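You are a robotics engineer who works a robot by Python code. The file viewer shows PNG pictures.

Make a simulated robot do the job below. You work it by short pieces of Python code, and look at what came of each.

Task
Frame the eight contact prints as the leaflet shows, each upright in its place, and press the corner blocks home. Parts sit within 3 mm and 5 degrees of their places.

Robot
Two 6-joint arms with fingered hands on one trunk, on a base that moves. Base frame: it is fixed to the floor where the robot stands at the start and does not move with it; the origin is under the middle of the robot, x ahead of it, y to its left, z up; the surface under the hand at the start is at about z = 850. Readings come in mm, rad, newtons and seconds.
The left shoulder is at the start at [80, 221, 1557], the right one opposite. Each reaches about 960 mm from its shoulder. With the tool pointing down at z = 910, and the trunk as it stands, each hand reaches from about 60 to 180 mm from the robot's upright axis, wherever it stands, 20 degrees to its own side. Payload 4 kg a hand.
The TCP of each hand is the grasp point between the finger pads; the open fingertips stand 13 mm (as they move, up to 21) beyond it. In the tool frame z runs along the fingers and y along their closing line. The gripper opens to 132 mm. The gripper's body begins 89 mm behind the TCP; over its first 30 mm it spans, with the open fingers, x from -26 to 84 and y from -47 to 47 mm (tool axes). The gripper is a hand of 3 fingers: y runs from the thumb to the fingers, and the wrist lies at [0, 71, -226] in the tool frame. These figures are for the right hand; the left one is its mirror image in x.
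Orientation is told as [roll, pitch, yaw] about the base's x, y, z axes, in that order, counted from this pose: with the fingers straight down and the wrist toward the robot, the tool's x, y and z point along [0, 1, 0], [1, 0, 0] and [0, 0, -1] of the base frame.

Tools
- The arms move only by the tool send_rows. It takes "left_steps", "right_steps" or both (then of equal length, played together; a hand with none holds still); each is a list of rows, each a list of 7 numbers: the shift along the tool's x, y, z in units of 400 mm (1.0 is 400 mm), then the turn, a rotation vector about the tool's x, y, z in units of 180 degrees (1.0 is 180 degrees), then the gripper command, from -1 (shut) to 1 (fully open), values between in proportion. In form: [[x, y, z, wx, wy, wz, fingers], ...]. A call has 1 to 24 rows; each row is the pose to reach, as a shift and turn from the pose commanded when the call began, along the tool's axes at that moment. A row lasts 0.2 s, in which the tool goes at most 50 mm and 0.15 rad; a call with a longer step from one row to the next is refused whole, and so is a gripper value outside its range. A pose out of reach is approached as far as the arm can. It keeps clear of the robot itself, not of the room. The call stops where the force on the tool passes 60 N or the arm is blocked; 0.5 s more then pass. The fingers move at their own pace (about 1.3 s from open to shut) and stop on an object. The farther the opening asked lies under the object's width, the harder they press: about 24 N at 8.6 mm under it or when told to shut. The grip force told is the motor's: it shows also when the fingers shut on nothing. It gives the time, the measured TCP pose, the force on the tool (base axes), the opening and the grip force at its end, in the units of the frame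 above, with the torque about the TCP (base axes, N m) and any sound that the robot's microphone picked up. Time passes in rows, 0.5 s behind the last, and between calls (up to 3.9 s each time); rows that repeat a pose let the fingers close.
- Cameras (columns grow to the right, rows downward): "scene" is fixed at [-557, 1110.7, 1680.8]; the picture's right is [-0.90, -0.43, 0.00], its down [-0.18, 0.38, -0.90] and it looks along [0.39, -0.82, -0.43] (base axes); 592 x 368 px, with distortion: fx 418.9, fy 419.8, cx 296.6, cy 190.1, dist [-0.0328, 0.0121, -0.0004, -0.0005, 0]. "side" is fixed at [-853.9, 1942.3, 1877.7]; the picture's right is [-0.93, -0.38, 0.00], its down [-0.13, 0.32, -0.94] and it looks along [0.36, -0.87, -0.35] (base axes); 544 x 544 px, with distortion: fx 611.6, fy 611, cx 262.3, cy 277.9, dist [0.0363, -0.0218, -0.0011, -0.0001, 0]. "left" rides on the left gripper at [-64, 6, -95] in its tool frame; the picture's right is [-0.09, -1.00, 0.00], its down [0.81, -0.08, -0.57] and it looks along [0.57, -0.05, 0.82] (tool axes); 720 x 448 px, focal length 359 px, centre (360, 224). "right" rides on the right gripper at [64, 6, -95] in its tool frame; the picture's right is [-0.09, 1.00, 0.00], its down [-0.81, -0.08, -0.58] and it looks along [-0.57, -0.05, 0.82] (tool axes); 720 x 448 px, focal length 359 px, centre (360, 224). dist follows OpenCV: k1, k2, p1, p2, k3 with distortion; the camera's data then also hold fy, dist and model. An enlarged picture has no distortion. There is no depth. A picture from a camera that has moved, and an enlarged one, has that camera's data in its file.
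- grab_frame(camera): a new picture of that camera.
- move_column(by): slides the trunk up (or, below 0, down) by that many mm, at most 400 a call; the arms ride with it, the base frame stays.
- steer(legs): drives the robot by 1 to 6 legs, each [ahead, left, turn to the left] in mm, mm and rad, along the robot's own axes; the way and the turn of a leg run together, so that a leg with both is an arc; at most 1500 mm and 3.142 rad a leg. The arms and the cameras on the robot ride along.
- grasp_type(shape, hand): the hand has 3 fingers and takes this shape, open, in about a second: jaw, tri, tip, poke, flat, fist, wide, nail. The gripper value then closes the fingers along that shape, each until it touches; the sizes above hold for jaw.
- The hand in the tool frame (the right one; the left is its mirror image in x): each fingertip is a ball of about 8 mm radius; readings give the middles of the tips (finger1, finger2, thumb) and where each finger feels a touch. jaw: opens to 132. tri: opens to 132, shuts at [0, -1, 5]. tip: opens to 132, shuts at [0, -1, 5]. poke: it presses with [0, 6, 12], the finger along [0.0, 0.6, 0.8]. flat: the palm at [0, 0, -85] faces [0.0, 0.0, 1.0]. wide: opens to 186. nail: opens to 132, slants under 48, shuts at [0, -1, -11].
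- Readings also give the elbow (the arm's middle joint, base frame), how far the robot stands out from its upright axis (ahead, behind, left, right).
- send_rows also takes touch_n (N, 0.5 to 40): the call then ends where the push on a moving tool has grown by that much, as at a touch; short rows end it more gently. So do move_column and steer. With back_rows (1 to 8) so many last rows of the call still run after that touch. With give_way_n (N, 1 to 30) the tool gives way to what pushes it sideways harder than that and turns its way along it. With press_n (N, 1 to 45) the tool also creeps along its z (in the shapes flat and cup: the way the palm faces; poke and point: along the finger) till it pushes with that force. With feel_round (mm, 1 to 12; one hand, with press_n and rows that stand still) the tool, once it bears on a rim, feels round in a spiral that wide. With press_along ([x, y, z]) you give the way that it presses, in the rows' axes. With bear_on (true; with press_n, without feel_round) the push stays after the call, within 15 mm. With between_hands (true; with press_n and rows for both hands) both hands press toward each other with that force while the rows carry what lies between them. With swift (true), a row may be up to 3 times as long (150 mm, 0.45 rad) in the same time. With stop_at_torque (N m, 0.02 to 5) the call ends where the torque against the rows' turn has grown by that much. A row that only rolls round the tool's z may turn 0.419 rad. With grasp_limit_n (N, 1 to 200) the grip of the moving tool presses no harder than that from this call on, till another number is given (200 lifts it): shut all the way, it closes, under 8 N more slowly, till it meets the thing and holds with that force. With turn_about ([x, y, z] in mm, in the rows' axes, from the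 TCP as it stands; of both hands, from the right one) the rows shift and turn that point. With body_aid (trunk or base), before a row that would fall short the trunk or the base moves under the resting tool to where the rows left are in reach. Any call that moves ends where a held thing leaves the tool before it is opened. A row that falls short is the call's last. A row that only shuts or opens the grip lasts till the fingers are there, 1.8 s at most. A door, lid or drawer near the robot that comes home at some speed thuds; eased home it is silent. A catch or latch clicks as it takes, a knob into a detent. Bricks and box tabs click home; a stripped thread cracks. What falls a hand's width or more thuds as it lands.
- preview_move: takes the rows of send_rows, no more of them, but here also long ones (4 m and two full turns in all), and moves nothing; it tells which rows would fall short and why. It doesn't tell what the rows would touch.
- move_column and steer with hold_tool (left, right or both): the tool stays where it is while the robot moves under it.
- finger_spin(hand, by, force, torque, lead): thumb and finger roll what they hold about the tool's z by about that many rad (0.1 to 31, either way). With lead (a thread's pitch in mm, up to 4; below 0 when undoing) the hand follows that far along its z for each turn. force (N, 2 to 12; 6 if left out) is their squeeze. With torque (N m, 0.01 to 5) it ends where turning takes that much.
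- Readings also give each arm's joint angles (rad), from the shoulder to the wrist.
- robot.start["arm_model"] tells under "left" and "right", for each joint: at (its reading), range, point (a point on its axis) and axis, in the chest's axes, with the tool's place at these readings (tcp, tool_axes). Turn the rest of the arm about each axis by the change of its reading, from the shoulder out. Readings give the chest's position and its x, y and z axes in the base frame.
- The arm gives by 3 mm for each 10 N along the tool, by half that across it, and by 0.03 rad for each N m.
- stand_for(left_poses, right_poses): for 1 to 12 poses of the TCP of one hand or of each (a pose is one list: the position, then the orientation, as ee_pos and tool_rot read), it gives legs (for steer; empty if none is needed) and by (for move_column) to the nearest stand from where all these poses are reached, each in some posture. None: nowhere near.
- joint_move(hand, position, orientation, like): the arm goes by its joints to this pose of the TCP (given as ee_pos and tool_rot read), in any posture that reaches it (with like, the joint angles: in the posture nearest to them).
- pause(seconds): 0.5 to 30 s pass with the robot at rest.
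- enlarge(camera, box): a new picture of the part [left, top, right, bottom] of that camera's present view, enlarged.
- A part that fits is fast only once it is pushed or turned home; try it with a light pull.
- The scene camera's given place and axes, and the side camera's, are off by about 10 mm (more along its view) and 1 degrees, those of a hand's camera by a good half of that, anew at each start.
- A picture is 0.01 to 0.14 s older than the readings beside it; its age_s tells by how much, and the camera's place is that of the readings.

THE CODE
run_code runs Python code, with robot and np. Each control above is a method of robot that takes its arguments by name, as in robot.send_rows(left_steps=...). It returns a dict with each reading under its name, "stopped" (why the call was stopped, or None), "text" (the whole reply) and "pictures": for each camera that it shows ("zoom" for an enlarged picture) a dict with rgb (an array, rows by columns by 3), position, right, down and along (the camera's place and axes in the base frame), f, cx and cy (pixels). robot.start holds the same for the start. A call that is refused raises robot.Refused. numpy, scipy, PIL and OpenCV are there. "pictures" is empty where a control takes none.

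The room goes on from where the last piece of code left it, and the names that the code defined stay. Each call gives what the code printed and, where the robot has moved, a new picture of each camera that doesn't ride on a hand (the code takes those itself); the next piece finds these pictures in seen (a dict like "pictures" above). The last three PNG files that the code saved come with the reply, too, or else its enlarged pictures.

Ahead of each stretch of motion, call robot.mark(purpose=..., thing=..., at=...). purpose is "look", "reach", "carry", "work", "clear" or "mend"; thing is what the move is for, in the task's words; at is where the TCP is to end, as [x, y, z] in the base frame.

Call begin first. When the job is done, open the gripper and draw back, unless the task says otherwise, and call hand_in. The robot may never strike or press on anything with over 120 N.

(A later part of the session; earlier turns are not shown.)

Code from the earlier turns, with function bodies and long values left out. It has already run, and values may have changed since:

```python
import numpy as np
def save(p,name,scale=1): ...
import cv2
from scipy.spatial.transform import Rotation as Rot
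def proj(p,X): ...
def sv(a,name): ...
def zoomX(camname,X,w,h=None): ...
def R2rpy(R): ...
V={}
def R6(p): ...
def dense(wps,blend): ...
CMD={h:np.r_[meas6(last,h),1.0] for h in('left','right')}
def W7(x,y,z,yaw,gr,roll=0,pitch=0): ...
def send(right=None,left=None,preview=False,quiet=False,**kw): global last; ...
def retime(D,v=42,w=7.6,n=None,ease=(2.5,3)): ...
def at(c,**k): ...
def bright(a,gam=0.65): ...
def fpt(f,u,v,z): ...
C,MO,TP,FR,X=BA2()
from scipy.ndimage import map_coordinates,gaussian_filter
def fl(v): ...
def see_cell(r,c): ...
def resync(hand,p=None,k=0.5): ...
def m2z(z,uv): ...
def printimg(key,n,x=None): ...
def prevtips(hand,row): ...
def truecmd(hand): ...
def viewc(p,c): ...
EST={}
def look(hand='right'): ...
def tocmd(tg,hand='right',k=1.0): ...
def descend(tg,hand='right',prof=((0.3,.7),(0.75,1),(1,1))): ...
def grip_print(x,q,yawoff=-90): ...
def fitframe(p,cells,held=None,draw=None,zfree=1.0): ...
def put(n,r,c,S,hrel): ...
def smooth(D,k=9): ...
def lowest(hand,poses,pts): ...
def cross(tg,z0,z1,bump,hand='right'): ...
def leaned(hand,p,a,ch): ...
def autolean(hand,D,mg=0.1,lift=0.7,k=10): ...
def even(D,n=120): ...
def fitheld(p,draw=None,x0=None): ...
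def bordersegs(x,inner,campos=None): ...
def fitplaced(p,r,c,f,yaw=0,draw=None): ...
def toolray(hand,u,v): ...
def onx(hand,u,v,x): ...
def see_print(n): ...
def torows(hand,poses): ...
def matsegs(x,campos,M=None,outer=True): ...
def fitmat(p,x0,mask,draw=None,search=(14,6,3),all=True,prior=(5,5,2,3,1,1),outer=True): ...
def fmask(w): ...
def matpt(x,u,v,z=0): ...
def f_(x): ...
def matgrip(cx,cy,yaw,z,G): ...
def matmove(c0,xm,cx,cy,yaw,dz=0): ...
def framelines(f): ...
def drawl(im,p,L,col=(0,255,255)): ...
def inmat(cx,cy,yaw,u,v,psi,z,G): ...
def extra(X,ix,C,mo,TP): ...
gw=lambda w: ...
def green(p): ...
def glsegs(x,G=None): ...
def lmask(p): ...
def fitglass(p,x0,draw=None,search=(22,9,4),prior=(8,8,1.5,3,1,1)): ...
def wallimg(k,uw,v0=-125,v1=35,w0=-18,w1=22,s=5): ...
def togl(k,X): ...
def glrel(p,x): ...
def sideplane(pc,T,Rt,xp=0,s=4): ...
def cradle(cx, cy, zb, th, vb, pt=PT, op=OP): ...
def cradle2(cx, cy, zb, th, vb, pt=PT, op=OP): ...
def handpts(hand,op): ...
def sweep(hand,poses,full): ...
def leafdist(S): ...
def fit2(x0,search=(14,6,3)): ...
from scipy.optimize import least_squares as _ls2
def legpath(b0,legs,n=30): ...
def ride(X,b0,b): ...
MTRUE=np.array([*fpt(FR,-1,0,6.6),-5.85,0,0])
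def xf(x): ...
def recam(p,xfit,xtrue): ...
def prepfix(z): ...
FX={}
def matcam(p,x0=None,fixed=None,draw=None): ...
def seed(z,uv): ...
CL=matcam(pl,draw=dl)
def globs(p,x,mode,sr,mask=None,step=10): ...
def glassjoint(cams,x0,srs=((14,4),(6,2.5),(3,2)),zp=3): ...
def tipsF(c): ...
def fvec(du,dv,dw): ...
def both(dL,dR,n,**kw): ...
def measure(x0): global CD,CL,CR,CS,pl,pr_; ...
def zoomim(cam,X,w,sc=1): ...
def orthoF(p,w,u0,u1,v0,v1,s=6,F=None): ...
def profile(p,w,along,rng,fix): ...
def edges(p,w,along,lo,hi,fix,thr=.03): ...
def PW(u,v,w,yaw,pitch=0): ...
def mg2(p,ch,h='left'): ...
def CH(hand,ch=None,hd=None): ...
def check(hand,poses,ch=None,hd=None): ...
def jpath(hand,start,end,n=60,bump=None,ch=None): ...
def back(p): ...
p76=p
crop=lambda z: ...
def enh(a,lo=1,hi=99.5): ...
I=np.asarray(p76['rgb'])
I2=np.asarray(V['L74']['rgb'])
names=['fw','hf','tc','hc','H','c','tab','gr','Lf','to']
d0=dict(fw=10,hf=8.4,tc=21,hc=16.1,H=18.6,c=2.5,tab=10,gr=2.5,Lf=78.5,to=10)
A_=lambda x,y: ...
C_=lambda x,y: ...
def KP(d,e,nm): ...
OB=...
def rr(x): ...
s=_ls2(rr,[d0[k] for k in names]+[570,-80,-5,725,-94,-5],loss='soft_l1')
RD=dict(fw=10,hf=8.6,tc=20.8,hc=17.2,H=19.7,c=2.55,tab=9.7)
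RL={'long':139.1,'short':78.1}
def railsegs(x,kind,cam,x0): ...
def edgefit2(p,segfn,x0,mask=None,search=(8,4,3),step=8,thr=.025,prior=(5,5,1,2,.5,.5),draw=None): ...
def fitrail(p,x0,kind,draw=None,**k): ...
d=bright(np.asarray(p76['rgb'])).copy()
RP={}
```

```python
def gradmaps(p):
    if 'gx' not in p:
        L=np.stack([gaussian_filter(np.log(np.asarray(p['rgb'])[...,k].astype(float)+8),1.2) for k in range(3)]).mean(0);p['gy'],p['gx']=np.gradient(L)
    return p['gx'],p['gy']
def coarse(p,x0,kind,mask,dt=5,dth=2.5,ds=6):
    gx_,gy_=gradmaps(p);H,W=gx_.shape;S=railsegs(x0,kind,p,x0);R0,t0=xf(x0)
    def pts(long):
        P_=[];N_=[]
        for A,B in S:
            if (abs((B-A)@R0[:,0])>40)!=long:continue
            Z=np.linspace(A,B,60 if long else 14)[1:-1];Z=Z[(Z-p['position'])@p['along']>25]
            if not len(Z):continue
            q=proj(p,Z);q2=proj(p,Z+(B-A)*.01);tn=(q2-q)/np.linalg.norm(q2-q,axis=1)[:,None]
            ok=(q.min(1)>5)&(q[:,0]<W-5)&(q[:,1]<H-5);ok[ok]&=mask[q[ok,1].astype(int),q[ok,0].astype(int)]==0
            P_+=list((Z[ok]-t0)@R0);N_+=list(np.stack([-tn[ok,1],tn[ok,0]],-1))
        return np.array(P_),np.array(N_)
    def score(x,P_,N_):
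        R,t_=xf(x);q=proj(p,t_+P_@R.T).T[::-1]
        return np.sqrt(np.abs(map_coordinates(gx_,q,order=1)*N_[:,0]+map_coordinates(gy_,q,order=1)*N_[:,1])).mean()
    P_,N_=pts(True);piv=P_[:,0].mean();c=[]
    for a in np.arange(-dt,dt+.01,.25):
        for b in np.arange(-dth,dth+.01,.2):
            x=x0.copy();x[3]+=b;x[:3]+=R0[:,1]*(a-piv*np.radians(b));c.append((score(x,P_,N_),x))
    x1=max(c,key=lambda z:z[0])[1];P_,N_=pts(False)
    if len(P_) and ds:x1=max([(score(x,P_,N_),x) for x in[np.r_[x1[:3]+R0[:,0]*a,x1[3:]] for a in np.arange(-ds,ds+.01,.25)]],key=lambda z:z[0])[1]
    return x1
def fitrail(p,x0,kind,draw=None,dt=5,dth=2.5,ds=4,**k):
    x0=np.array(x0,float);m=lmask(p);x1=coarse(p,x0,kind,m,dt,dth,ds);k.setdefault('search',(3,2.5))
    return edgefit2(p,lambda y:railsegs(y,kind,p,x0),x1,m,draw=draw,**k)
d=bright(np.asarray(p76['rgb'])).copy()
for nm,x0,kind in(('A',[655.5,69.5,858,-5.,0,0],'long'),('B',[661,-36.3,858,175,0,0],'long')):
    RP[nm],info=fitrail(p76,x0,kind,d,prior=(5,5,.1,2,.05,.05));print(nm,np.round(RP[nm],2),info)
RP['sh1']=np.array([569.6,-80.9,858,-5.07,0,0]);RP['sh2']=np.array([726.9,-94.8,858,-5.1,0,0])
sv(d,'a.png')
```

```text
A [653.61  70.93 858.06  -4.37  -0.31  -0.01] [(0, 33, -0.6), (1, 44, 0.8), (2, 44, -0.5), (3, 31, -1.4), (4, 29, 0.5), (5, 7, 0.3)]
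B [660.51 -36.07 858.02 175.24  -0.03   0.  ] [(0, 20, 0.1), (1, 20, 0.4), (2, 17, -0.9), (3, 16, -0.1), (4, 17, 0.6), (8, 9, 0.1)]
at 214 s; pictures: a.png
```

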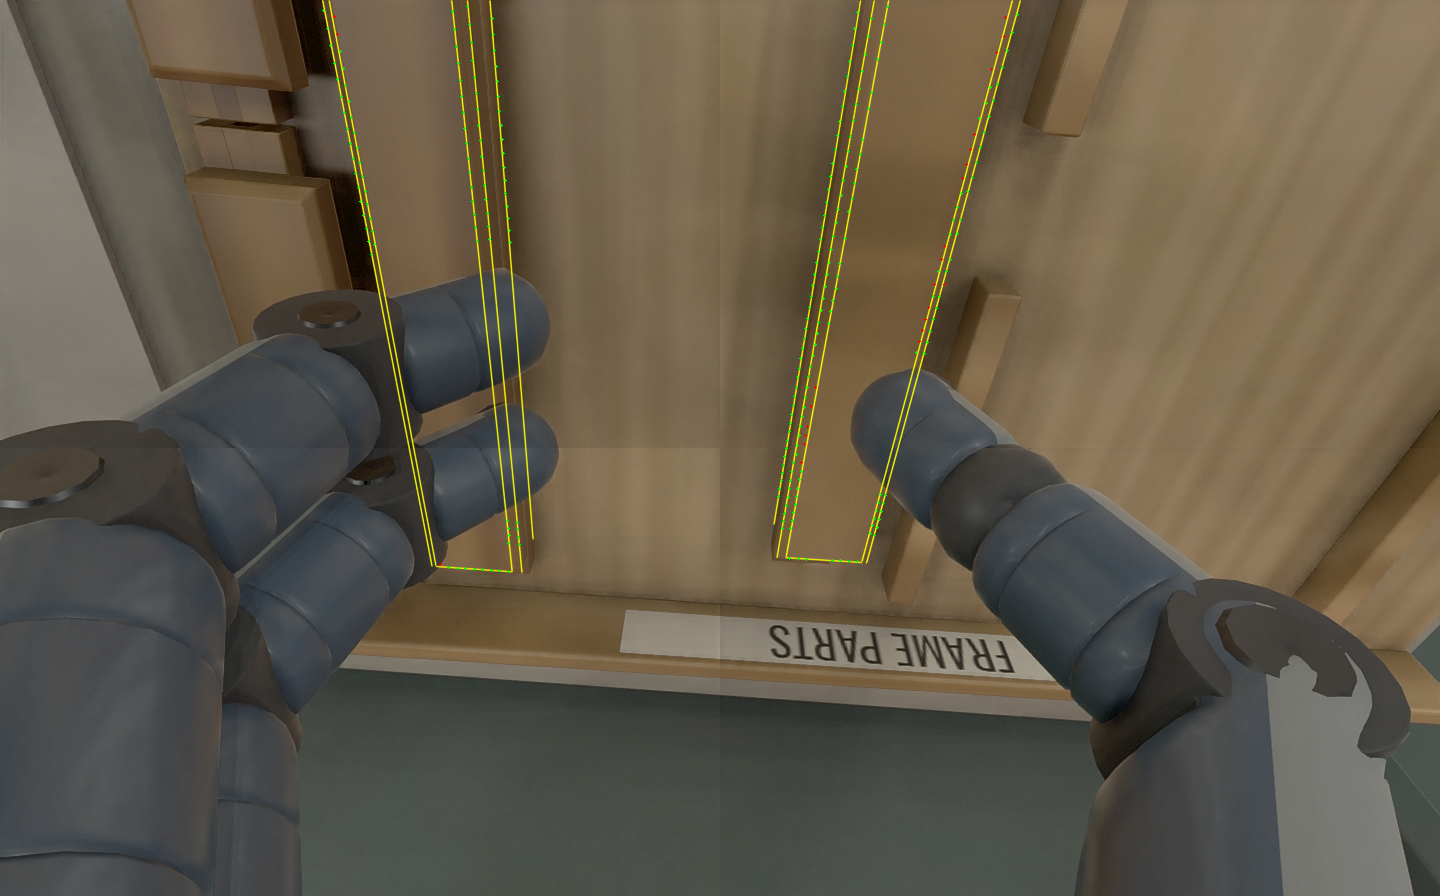

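```python
def ybase(yaw,hand='left'):return yaw+360*np.round((CMD[hand][5]-yaw)/360)
A=RP['A'].copy();A[4:]=0
X=matpt(A,11,5.4,20.5);tg=W7(*X,ybase(A[3]-90),gw(42));print(np.round(tg,1))
robot.mark(purpose="reach",thing="long rail",at=[float(v) for v in X])
c0=CMD['left'].copy()
D=dense([c0,at(tg,z=915),tg],[28]);pr=retime(D,v=28,ease=(1.5,4));print(len(pr),check('left',pr))
r=send(left=pr)
def railrel(p,x):
    R,t_=xf(x);tp=(p['Tt']+(p['Rtt']@p['tips'].T).T-t_)@R
    Rr=p['Rtt'].T@R;tr=p['Rtt'].T@(t_-p['Tt'])
    print('tips in rail frame',np.round(tp,1).tolist(),'rail in tool',np.round(tr,2),'s axis',np.round(Rr[:,0],4),'t axis',np.round(Rr[:,1],4));return Rr,tr
p=look('left');d=bright(np.asarray(p['rgb'])).copy()
xa,info=fitrail(p,A,'long',d,dt=3,dth=1,prior=(5,5,.3,2,.1,.1),search=(4,3));print(np.round(xa,2),info);railrel(p,xa);sv(d,'a.png')
```

```text
[665.   75.5 878.6   0.    0.  -94.4  -0.5]
7 0.22/1.07 0.27/1.06 0.31/1.03 0.36/0.99 0.4/0.94 0.42/0.91 0.43/0.9
left meas-cmd [-0.89 -0.87  1.64 -0.23  0.06 -0.23]
t 215.9 stopped None chest [-21.9, -133.3, 1427.9] base [-28.8, -133.8, -0.074]
  left [664.1, 74.6, 880.2] [ -0.23   0.06 -94.6 ] F [-0.3, -0.8, 0.2] M [-0.03, 0.05, -0.02] w 42.0 gf 0.1
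   tips [[-12.4, 28.4, 5.0], [11.6, 29.0, 4.5], [-0.6, -28.8, 4.0]] q [-0.054, 0.632, 0.0, 0.929, -0.698, -1.597, -1.525]
  * left joints allow a turn about the tool's z of [1.396, -0.698]
L77 read-cmd [-0.9 -0.9  1.6] [ 1.3  3.9 -3.9] cam-cmd [0.8 1.2 0.7] [ 2.7  1.5 -1.6]
[651.84  70.86 860.5   -4.24  -0.02   0.02] [(0, 36, -0.2), (1, 43, 0.1), (2, 41, 0.2), (3, 47, -0.1), (4, 9, 0.1)]
tips in rail frame [[0.2, -22.6, 14.1], [24.2, -23.3, 14.6], [12.3, 34.5, 15.2]] rail in tool [-12.66   5.8   19.16] s axis [ 1.     -0.0048 -0.0022] t axis [-0.0048 -1.      0.002 ]
at 216 s; pictures: scene, side, a.png
```

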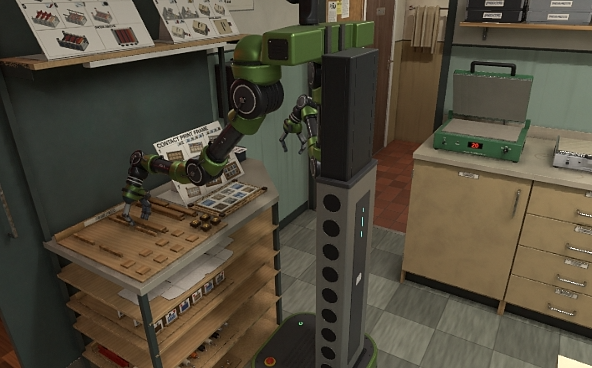

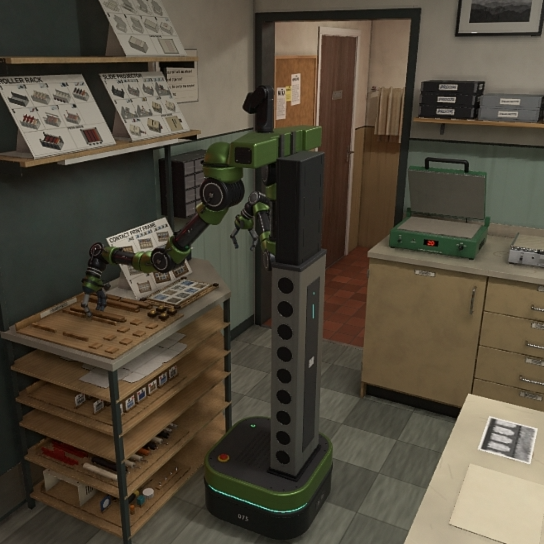

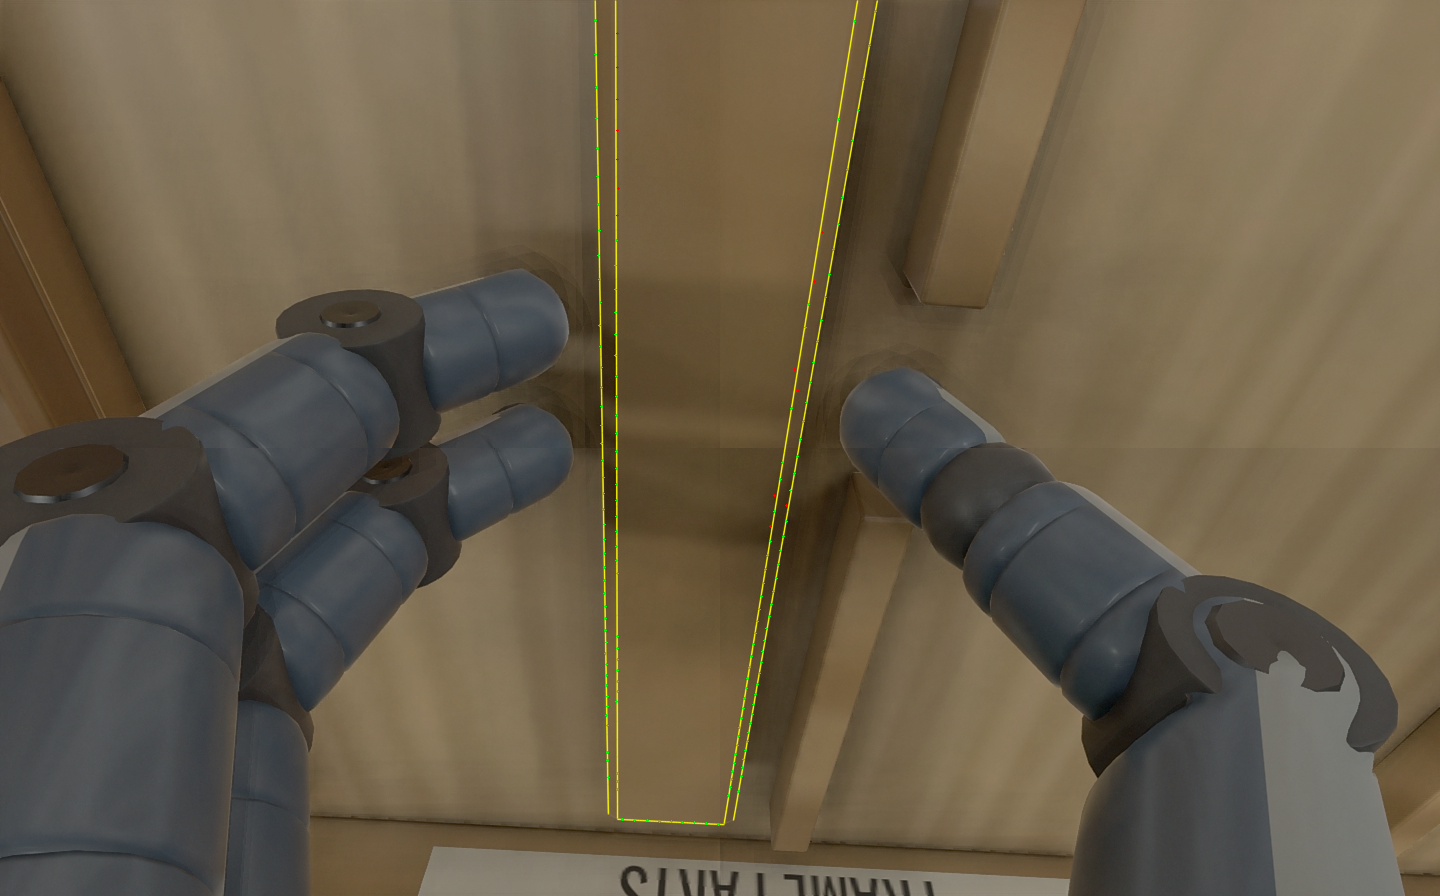

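```python
c0=CMD['left'].copy()
r=send(left=[at(c0,g=gw(21))],grasp_limit_n=16)
p=look('left');d=bright(np.asarray(p['rgb'])).copy()
xa,info=fitrail(p,xa,'long',d,dt=2,dth=1,ds=2,prior=(5,5,.3,2,.1,.1),search=(4,3));print(np.round(xa,2),info);REL=railrel(p,xa);sv(d,'a.png')
p77=viewc(V['L77'],V['L77']['est'])
I=np.asarray(p77['rgb']);sv(np.hstack([cv2.resize(enh(I[230:330,890:1010]),None,fx=6,fy=6,interpolation=cv2.INTER_CUBIC),cv2.resize(enh(np.asarray(p76['rgb'])[70:170,1000:1120]),None,fx=6,fy=6,interpolation=cv2.INTER_CUBIC)]),'b.png')
```

```text
left meas-cmd [-0.99 -0.77  1.44 -0.23  0.06 -0.23]
t 217.3 stopped None chest [-21.7, -133.3, 1427.8] base [-28.8, -133.8, -0.074]
  left [664.0, 74.7, 880.0] [ -0.23   0.06 -94.6 ] F [-0.6, -0.9, 0.0] M [0.02, 0.0, 0.02] w 28.1 gf 15.7
   tips [[-11.9, 22.2, 4.6], [12.6, 21.3, 4.4], [0.2, -21.1, 3.9]] q [-0.054, 0.63, 0.0, 0.93, -0.698, -1.597, -1.525]
  * left_mean force [0.27, -0.25, 0.33]
  * left_touch [[-11.4, 16.2, 4.9], [11.1, 15.3, 5.4], [0.2, -15.2, 3.1]]
  * right_mean force [-0.1, -0.01, 0.04]
  * left joints allow a turn about the tool's z of [1.396, -0.698]
L78 read-cmd [-1.  -0.8  1.4] [ 1.3  3.9 -3.9] cam-cmd [0.7 1.3 0.6] [ 2.6  1.1 -1.4]
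[652.25  70.65 860.87  -4.27  -0.02   0.05] [(0, 28, -0.3), (1, 31, 0.1), (2, 38, 0.0), (3, 41, -0.0), (4, 9, 0.1)]
tips in rail frame [[0.2, -16.2, 14.0], [24.7, -15.4, 14.2], [12.5, 27.1, 14.8]] rail in tool [-12.12   6.06  18.62] s axis [ 1.     -0.0042 -0.0015] t axis [-0.0042 -1.      0.0019]
at 217 s; pictures: scene, side, a.png, b.png
```

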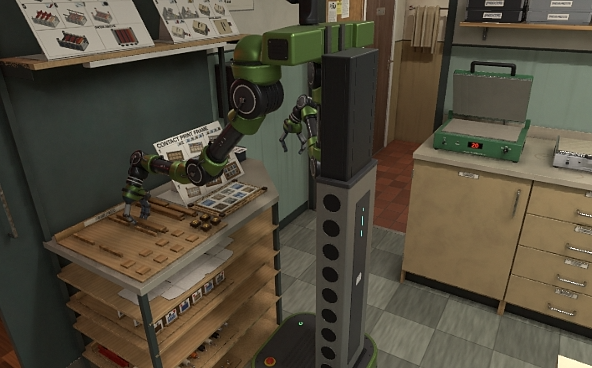

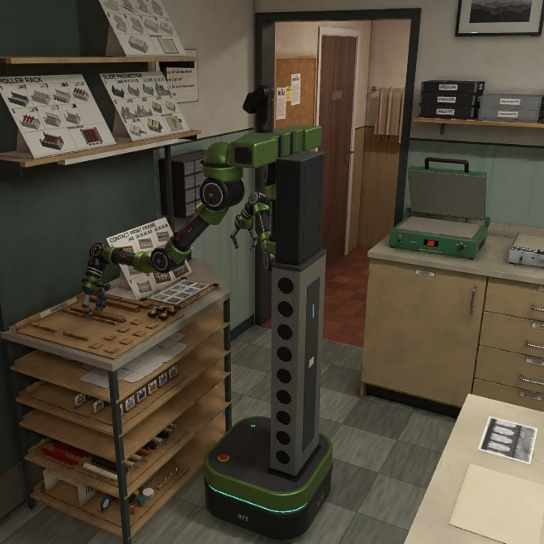

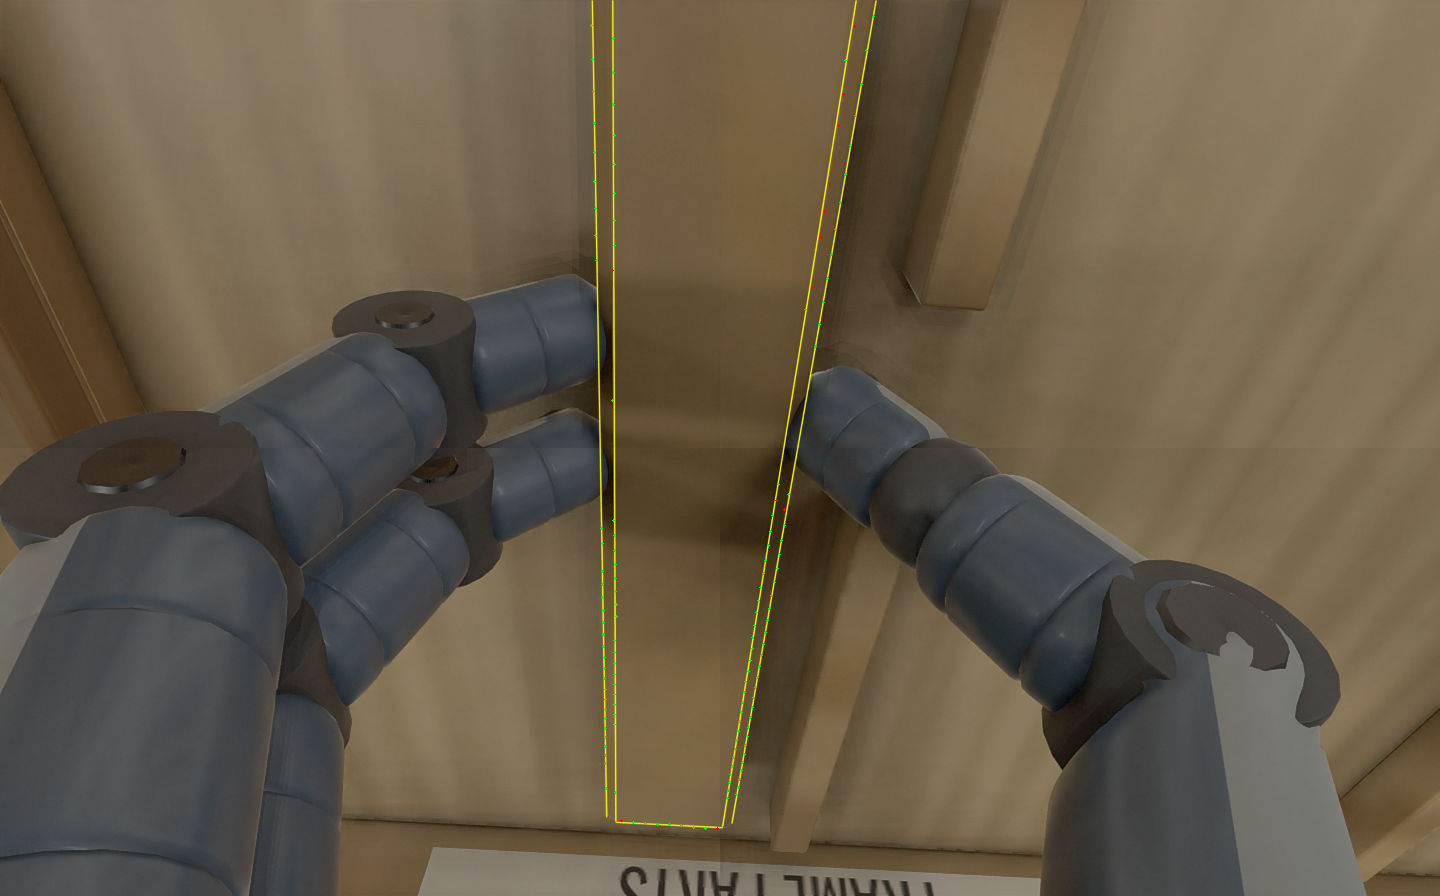

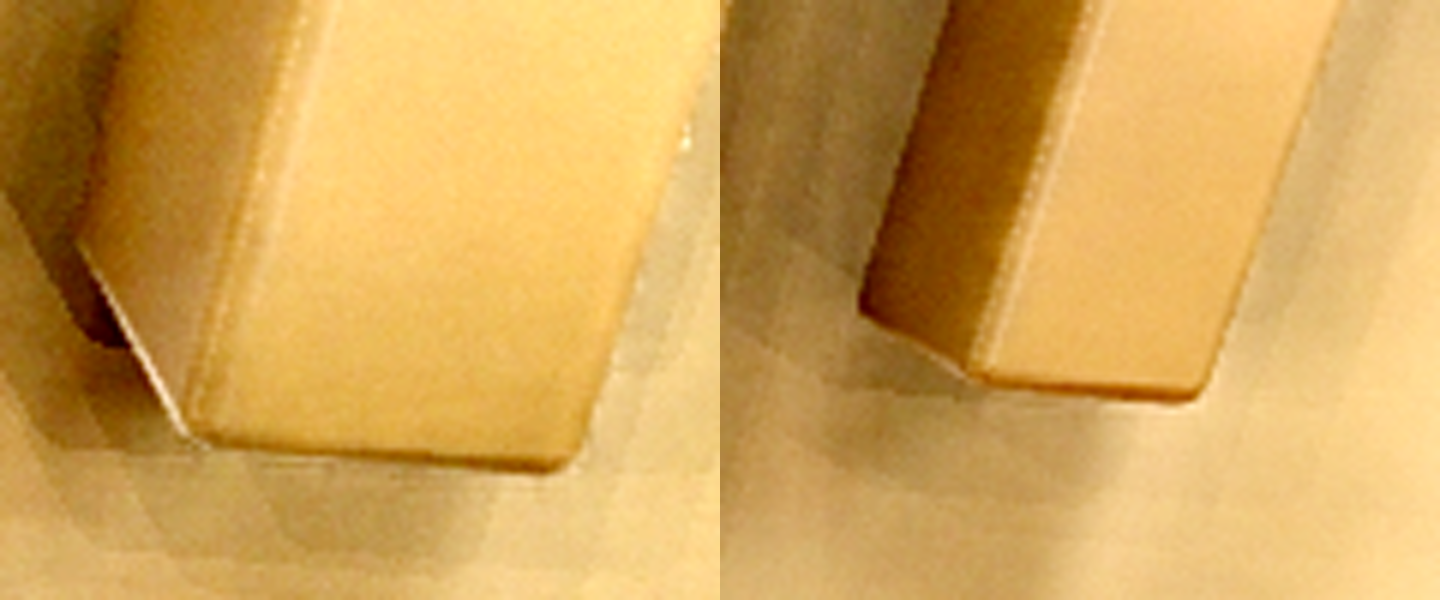

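```python
def toolfor(x,REL,gr,near=None):
    R,t_=xf(x);Rt=R@REL[0].T;T=t_-Rt@REL[1];a=np.degrees(R2rpy(Rt));ref=CMD['left'][5] if near is None else near
    a[2]+=360*np.round((ref-a[2])/360);return np.r_[T,a,gr]
def railfrom(c,REL):
    Rt=R6(c);R=Rt@REL[0];e=Rot.from_matrix(R).as_euler('xyz',degrees=True);return np.r_[c[:3]+Rt@REL[1],e[2],e[0],e[1]]
SEAT={'near':(-89.6,0,-90),'far':(89.6,0,90),'left':(0,150.6,180),'right':(0,-150.6,0)}
def seat(nm,w,tilt=0,ds=0,dt=0):
    u,v,a=SEAT[nm];x=np.array([*fpt(FR,u,v,w),FR['th']+a,0,0]);x[:3]=matpt(x,ds,dt,0);x[4]=tilt;return x
def railpts(c,REL,kind):
    x=railfrom(c,REL);L=RL[kind];return np.array([matpt(x,s_,t_,h) for s_ in np.linspace(-L,L,7) for t_,h in((-10,0),(10,0),(21,9),(21,19),(-10,19))])
REL=(REL[0],np.array([-10.3,6.06,19.6]))
tg=toolfor(seat('near',15,4),REL,CMD['left'][6],-185);print(np.round(tg,1))
c0=CMD['left'].copy()
D=dense([c0,at(c0,z=918),at(c0,x=520,y=-20,z=922,yaw=-128),at(tg,x=400,y=-215,z=920,yaw=-178),at(tg,z=916),tg],[22,90,50,14]);pr=retime(D,v=36,w=7.5,ease=(4,4))
RS=np.array([railpts(c,REL,'long') for c in pr]);print(len(pr),check('left',pr));print('leaflet',np.round(leafdist(RS).min(1)),'zmin',np.round(RS[...,2].min(1)))
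robot.mark(purpose="carry",thing="long rail",at=[float(v) for v in toolfor(seat('near',2,4),REL,0)[:3]])
if len(pr)<=24:
    r=send(left=pr)
    p=look('left');save(p,'a.png');zd=prepfix(zoomX('side',[400,-250,880],90));save(zd,'b.png',2);zs=prepfix(zoomX('scene',[400,-250,880],98));save(zs,'c.png',2)
```

```text
[ 382.  -279.8  896.9   -0.1    4.1 -186.    -0.8]
19 0.41/0.92 0.38/0.97 0.33/1.08 0.32/1.25 0.32/1.41 0.33/1.54 0.34/1.64 0.37/1.73 0.39/1.79 0.42/1.83 0.45/1.86 0.48/1.88 0.52/1.89 0.55/1.89 0.58/1.87 0.6/1.82 0.62/1.78 0.65/1.75 0.67/1.74
leaflet [202. 202. 197. 175. 141.  98.  55.  21.  28.  52.  74.  97. 122. 148. 171. 186. 193. 192. 192.] zmin [863. 876. 895. 899. 900. 901. 901. 901. 901. 901. 901. 900. 900. 899. 898. 897. 893. 881. 876.]
left meas-cmd [ 0.41 -1.01  2.54 -0.07 -0.38 -0.  ]
t 222.3 stopped None chest [-24.8, -133.4, 1427.0] base [-28.8, -133.8, -0.074]
  left [382.4, -280.8, 899.4] [ -0.17   3.72 174.01] F [-0.2, -0.3, -1.4] M [-0.01, -0.03, 0.02] w 28.1 gf 16.2
   tips [[-11.8, 20.9, 4.7], [12.6, 21.3, 4.4], [0.2, -21.1, 3.9]] q [-0.923, 0.112, 0.0, 1.742, -0.588, -1.356, -2.265]
  * left_touch [[-11.7, 16.4, 4.9], [11.3, 15.1, 5.9], [-0.2, -14.6, 3.2]]
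  * left joints allow a turn about the tool's z of [0.524, -1.047]
L79 read-cmd [ 0.4 -1.   2.5] [1.9 6.5 0. ] cam-cmd [-0.3  0.1  1.3] [-0.8  4.1  2.7]
at 222 s; pictures: scene, side, a.png, b.png, c.png
```

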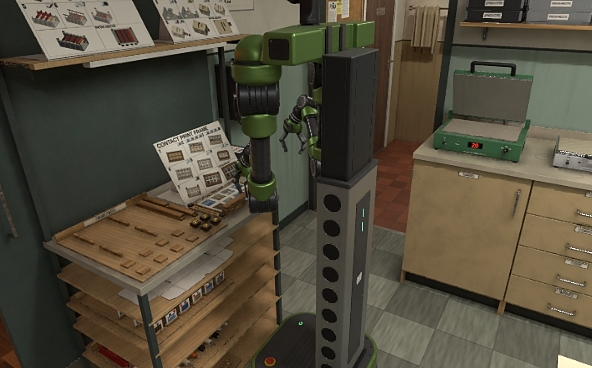

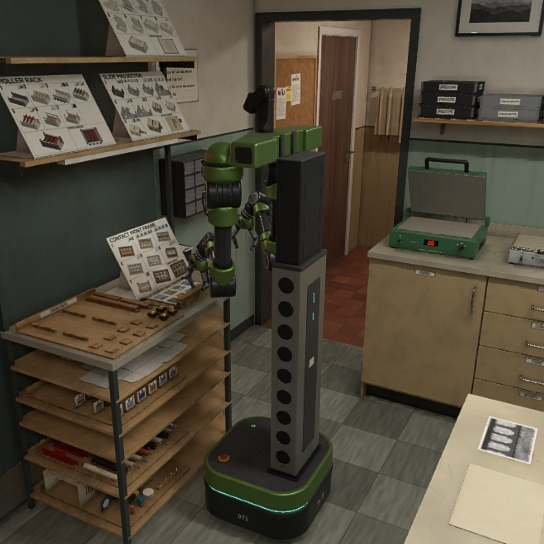

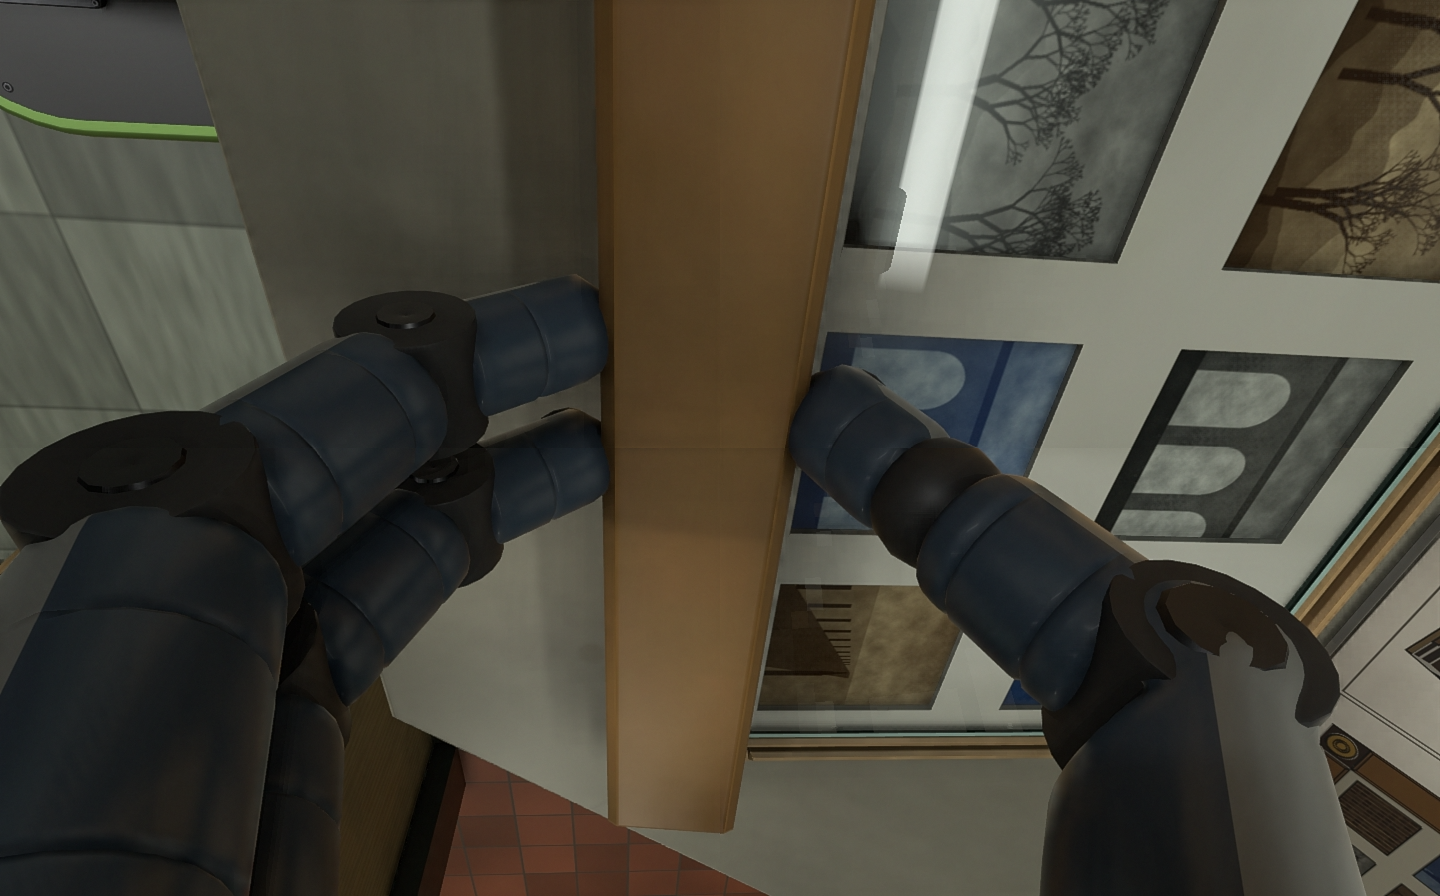

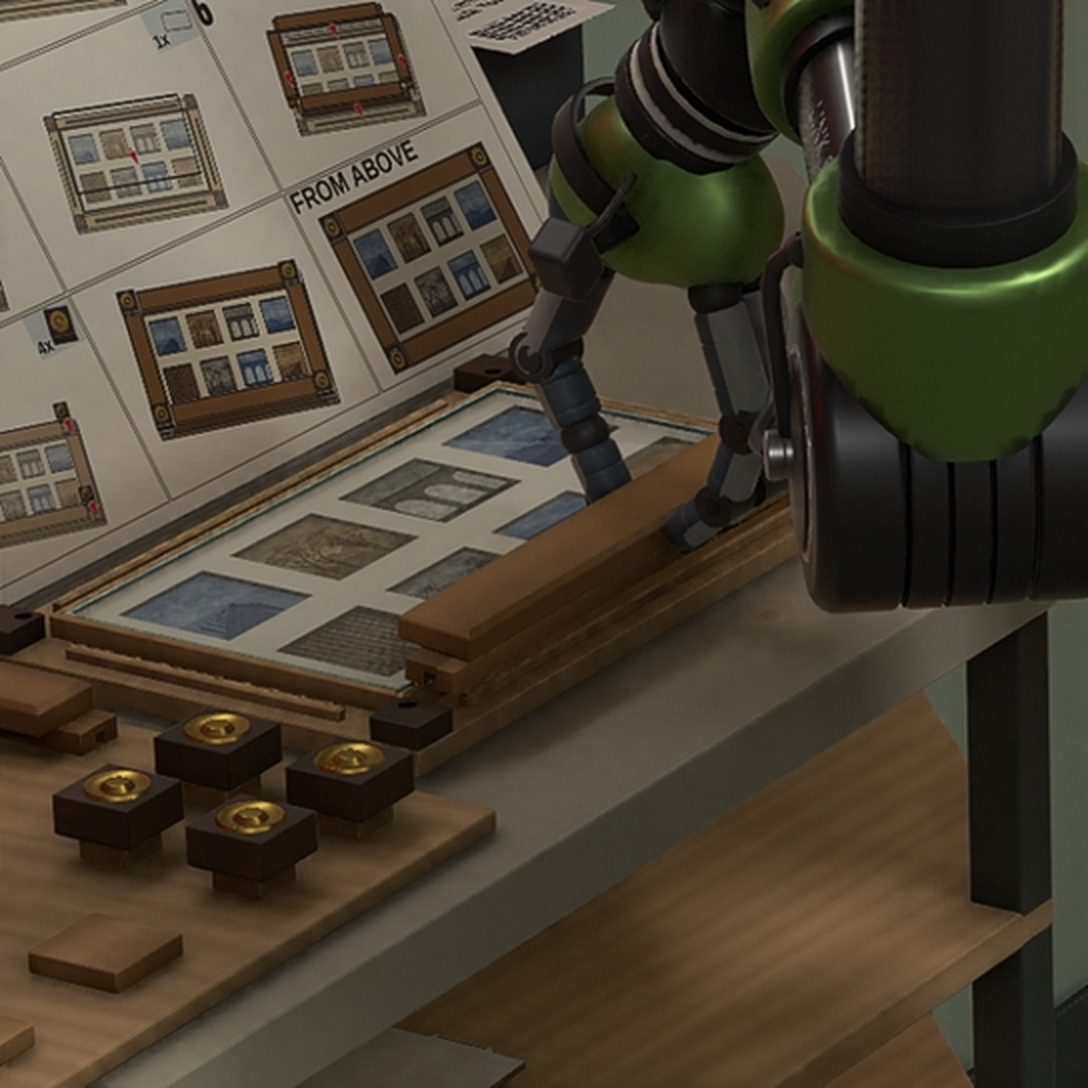

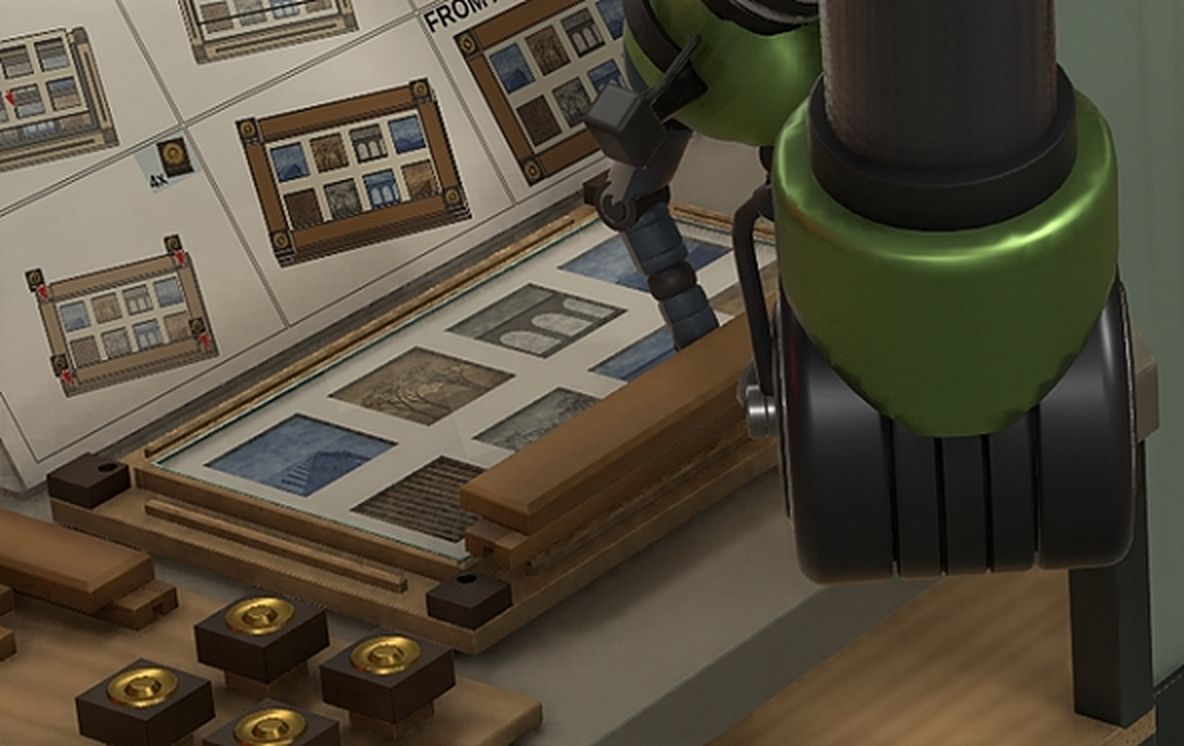

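```python
def railmask(p,x,kind,m,pad=2.5):
    L=RL[kind];P_=np.array([matpt(x,s_,t_,h) for s_ in np.linspace(-L-pad,L+pad,30) for t_,h in((-10-pad,0),(10+pad,0),(21+pad,8),(21+pad,20),(-10-pad,20))])
    P_=P_[(P_-p['position'])@p['along']>20]
    if len(P_)>3:cv2.fillConvexPoly(m,cv2.convexHull(np.round(np.clip(proj(p,P_),-8e3,8e3)).astype(np.int32)),1)
    return m
PLACED={}
def framecam(p,held=None,draw=None):
    m=lmask(p)
    for x,kind in list(PLACED.values())+([held] if held else []):railmask(p,x,kind,m)
    x,info=fitmat(p,MTRUE,m,draw,search=(14,7,4,3),prior=(5,5,2,1,.5,.5),outer=False)
    print('  mat',np.round(x-MTRUE,2),info);return recam(p,x,MTRUE)
def railerr(x,nm):
    R0,t0=xf(seat(nm,0));R,t_=xf(x);o=R0.T@(t_-t0);e=Rot.from_matrix(R0.T@R).as_euler('xyz',degrees=True)
    print(f'{nm}: along {o[0]:.2f} inward {o[1]:.2f} up {o[2]:.2f} | turn {e[2]:.2f} tilt {e[0]:.2f} pitch {e[1]:.2f}');return np.r_[o,e[2],e[0],e[1]]
d=bright(np.asarray(p['rgb'])).copy();x0=railfrom(EST['left'],REL)
C=framecam(p,(x0,'long'),d)
x0=railfrom(np.r_[C['Tt'],np.degrees(R2rpy(C['Rtt'])),0],REL);railerr(x0,'near')
xa,info=fitrail(C,x0,'long',d,dt=1.5,dth=.6,ds=4,prior=(5,5,.3,2,.1,.1),search=(4,3));print(info);railerr(xa,'near');railrel(C,xa);sv(d,'a.png')
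CD=recam(zd,FX['side'],MTRUE);CS=recam(zs,FX['scene'],MTRUE)
def closeup(c,X,w,sc,lines=()):
    u,v=proj(c,X)[0];u0,v0=int(u-w),int(v-w);im=cv2.resize(enh(np.asarray(c['rgb'])[v0:v0+2*w,u0:u0+2*w]),None,fx=sc,fy=sc,interpolation=cv2.INTER_CUBIC)
    for P_,col in lines:
        for q in (proj(c,P_)-[u0,v0]+.5)*sc-.5:cv2.circle(im,tuple(np.round(q).astype(int).tolist()),2,col,-1)
    return im,(u0,v0,sc)
dd=dict(RD,Lf=RL['long'],to=10,gr=2.9);K=['tt-','tt+','tb+','tb-','cb-','cb+','cl+','cl-','ct+','ct-']
RK=np.array([matpt(xa,*KP(dd,-1,k)) for k in K]);PK=np.array([fpt(FR,u,v,w) for u in(-79.6,-99.6) for v in(140.6,160.6) for w in(0,8.6)])
o1=closeup(CD,fpt(FR,-88,140,16),40,9,[(RK,(255,0,0)),(PK,(0,255,0))]);o2=closeup(CS,fpt(FR,-88,140,16),40,9,[(RK,(255,0,0)),(PK,(0,255,0))])
sv(np.hstack([o1[0],o2[0]]),'b.png');print(o1[1],o2[1])
```

```text
mat [-0.25  0.11  1.04  0.13  0.24  0.16] (157, 0.1, 1.0)
near: along 0.25 inward 0.20 up 15.47 | turn -0.06 tilt 3.89 pitch -0.23
[(0, 36, 1.1), (1, 34, -0.3), (2, 43, -1.9), (3, 40, 0.5), (4, 9, -0.1)]
near: along 1.58 inward 0.31 up 16.16 | turn 0.06 tilt 3.94 pitch -0.21
tips in rail frame [[-2.9, -15.0, 14.2], [21.5, -15.5, 14.5], [9.4, 26.9, 15.0]] rail in tool [-8.97  5.9  18.91] s axis [ 1.     -0.0063 -0.0009] t axis [-0.0063 -1.      0.0009]
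(171, 300, 9) (203, 237, 9)
at 222 s; pictures: a.png, b.png
```

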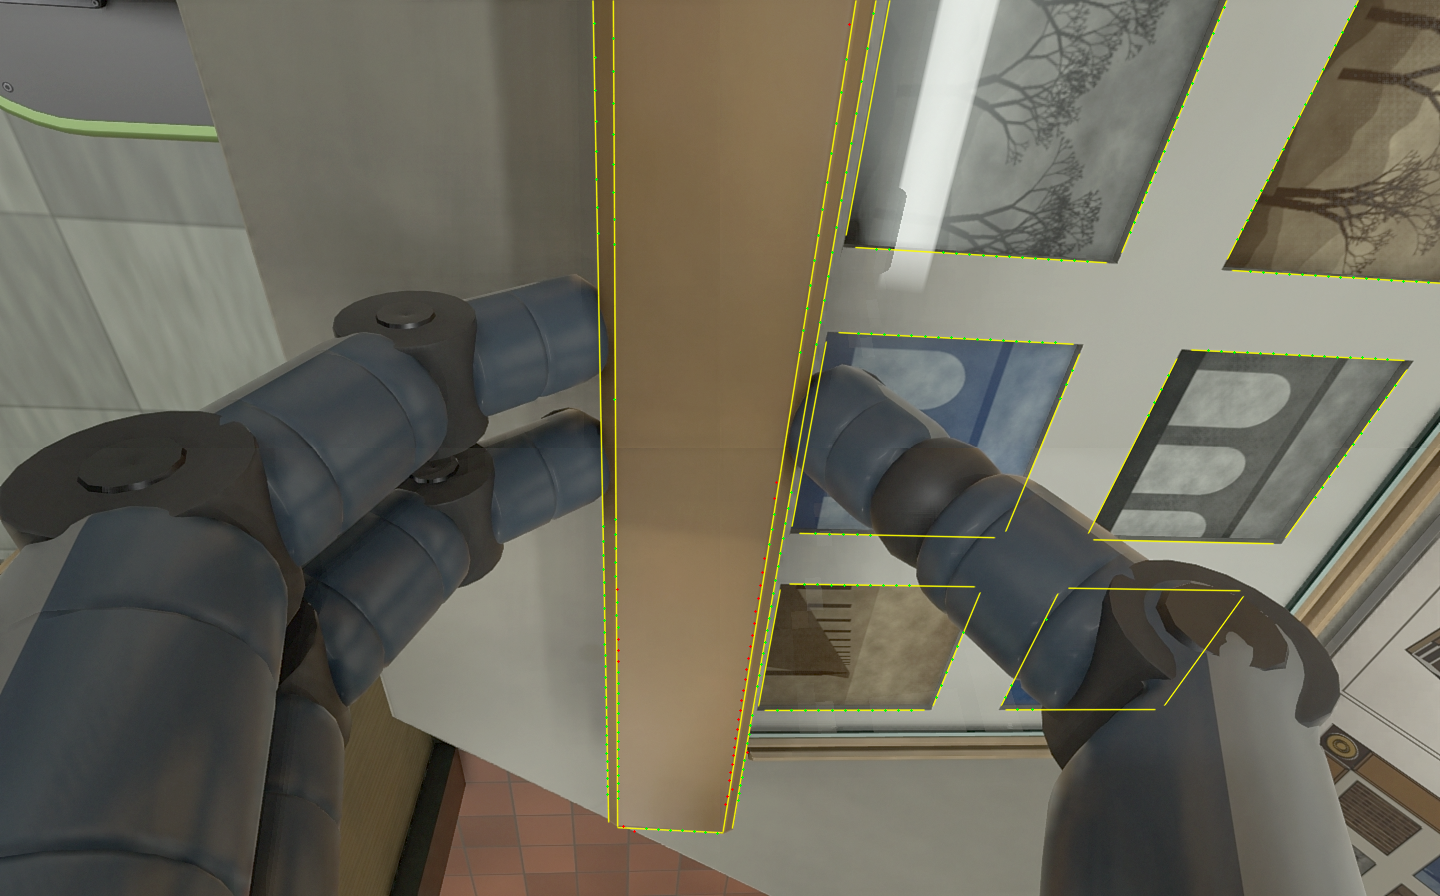

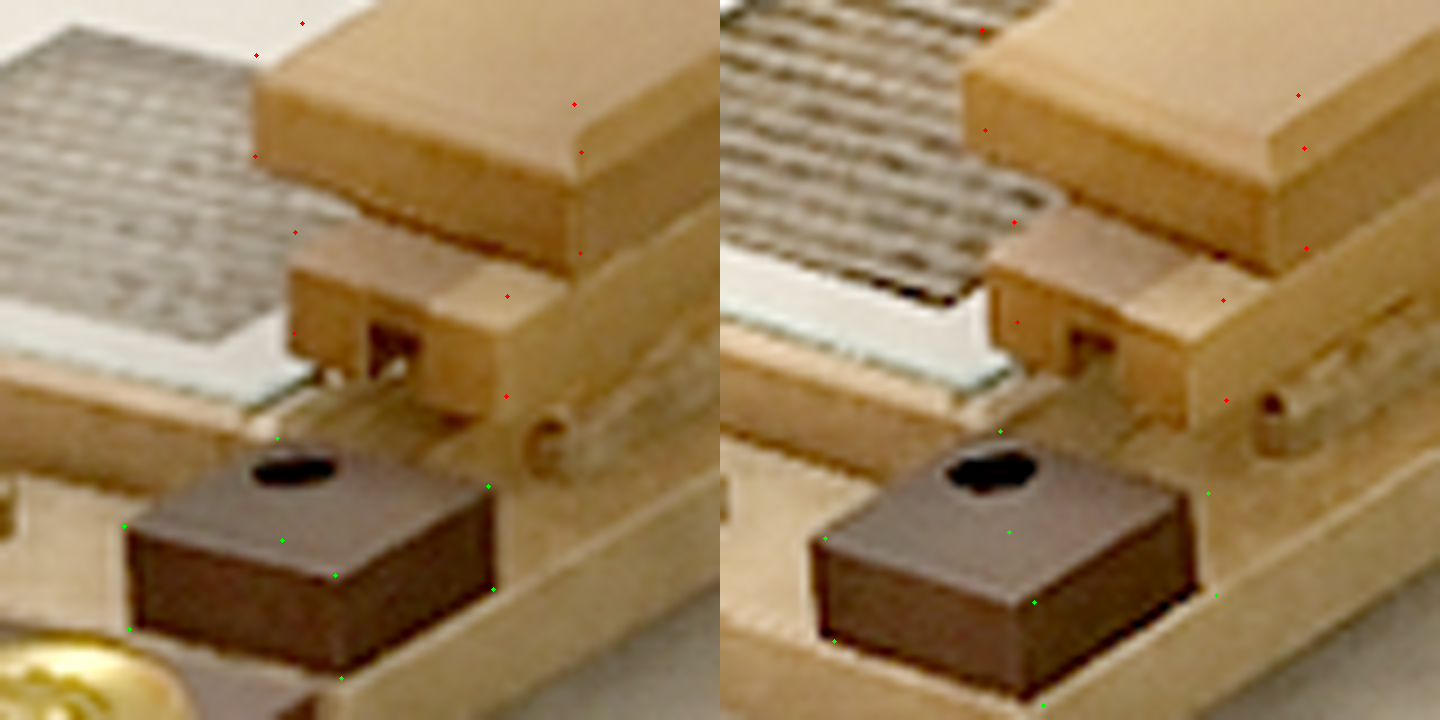

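```python
c0=CMD['left'].copy();R0,_=xf(seat('near',0))
tg=c0.copy();tg[:3]+=R0@[0,-.3,-15]
pr=[c0+(tg-c0)*s_ for s_ in(.2,.45,.65,.8,.9,1)]
r=send(left=pr,touch_n=4)
if r['stopped']:truecmd('left')
p=look('left');d=bright(np.asarray(p['rgb'])).copy();REL=(REL[0],np.array([-10.3,5.9,19.7]));x0=railfrom(EST['left'],REL)
C=framecam(p,(x0,'long'),d);x0=railfrom(np.r_[C['Tt'],np.degrees(R2rpy(C['Rtt'])),0],REL);railerr(x0,'near')
RD['tc']=21.1
xa,info=fitrail(C,x0,'long',d,dt=1.5,dth=.6,ds=4,prior=(.3,.3,.3,2,.1,1),search=(4,3));print(info);railerr(xa,'near');railrel(C,xa);sv(d,'a.png')
def fixedcloseups(X,x=None,kind=None,name='b.png'):
    global CD,CS
    CD=recam(prepfix(zoomX('side',X-[17,-6,0],90)),FX['side'],MTRUE);CS=recam(prepfix(zoomX('scene',X-[38,-13,0],98)),FX['scene'],MTRUE)
    sv(np.hstack([closeup(c,X,50,7)[0] for c in(CD,CS)]),name)
fixedcloseups(fpt(FR,-88,135,10))
```

```text
left meas-cmd [-1.69 -0.64 29.44 -0.01 -0.15  0.05]
t 223.9 stopped None chest [-24.8, -133.4, 1427.0] base [-28.8, -133.8, -0.074]
  left [380.0, -280.4, 911.3] [ -0.11   3.95 174.06] F [1.1, -1.2, -0.9] M [-0.01, 0.01, -0.04] w 28.1 gf 16.2
   tips [[-11.8, 20.9, 4.7], [12.6, 21.3, 4.4], [0.2, -21.1, 3.9]] q [-0.929, 0.115, 0.0, 1.778, -0.588, -1.391, -2.283]
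  * left_touch [[-12.5, 15.9, 5.1], [10.7, 15.9, 4.9], [-0.4, -15.5, 2.6]]
  * left joints allow a turn about the tool's z of [0.524, -1.047]
L80 read-cmd [-1.7 -0.6 29.4] [0.5 2.6 0.9] cam-cmd [-1.8 -0.1 29.2] [3094.6 -480.7  217.4]
  mat [ 2.79 -5.48  0.98  0.85 -0.03  0.57] (23, 0.75, 0.7)
near: along 24.89 inward -8.31 up 37.09 | turn -175.42 tilt 170.73 pitch -81.15
[(0, 37, 1.2), (1, 34, -0.1), (2, 45, -1.8), (3, 42, 1.0), (4, 9, -0.3)]
near: along 24.49 inward -8.54 up 39.90 | turn -175.96 tilt 171.19 pitch -81.23
tips in rail frame [[-4.4, -14.8, 15.0], [20.0, -15.4, 15.3], [7.8, 27.1, 15.9]] rail in tool [-7.45  6.08 19.75] s axis [ 1.     -0.0058 -0.0004] t axis [-0.0058 -1.      0.0031]
at 224 s; pictures: scene, side, a.png, b.png
```

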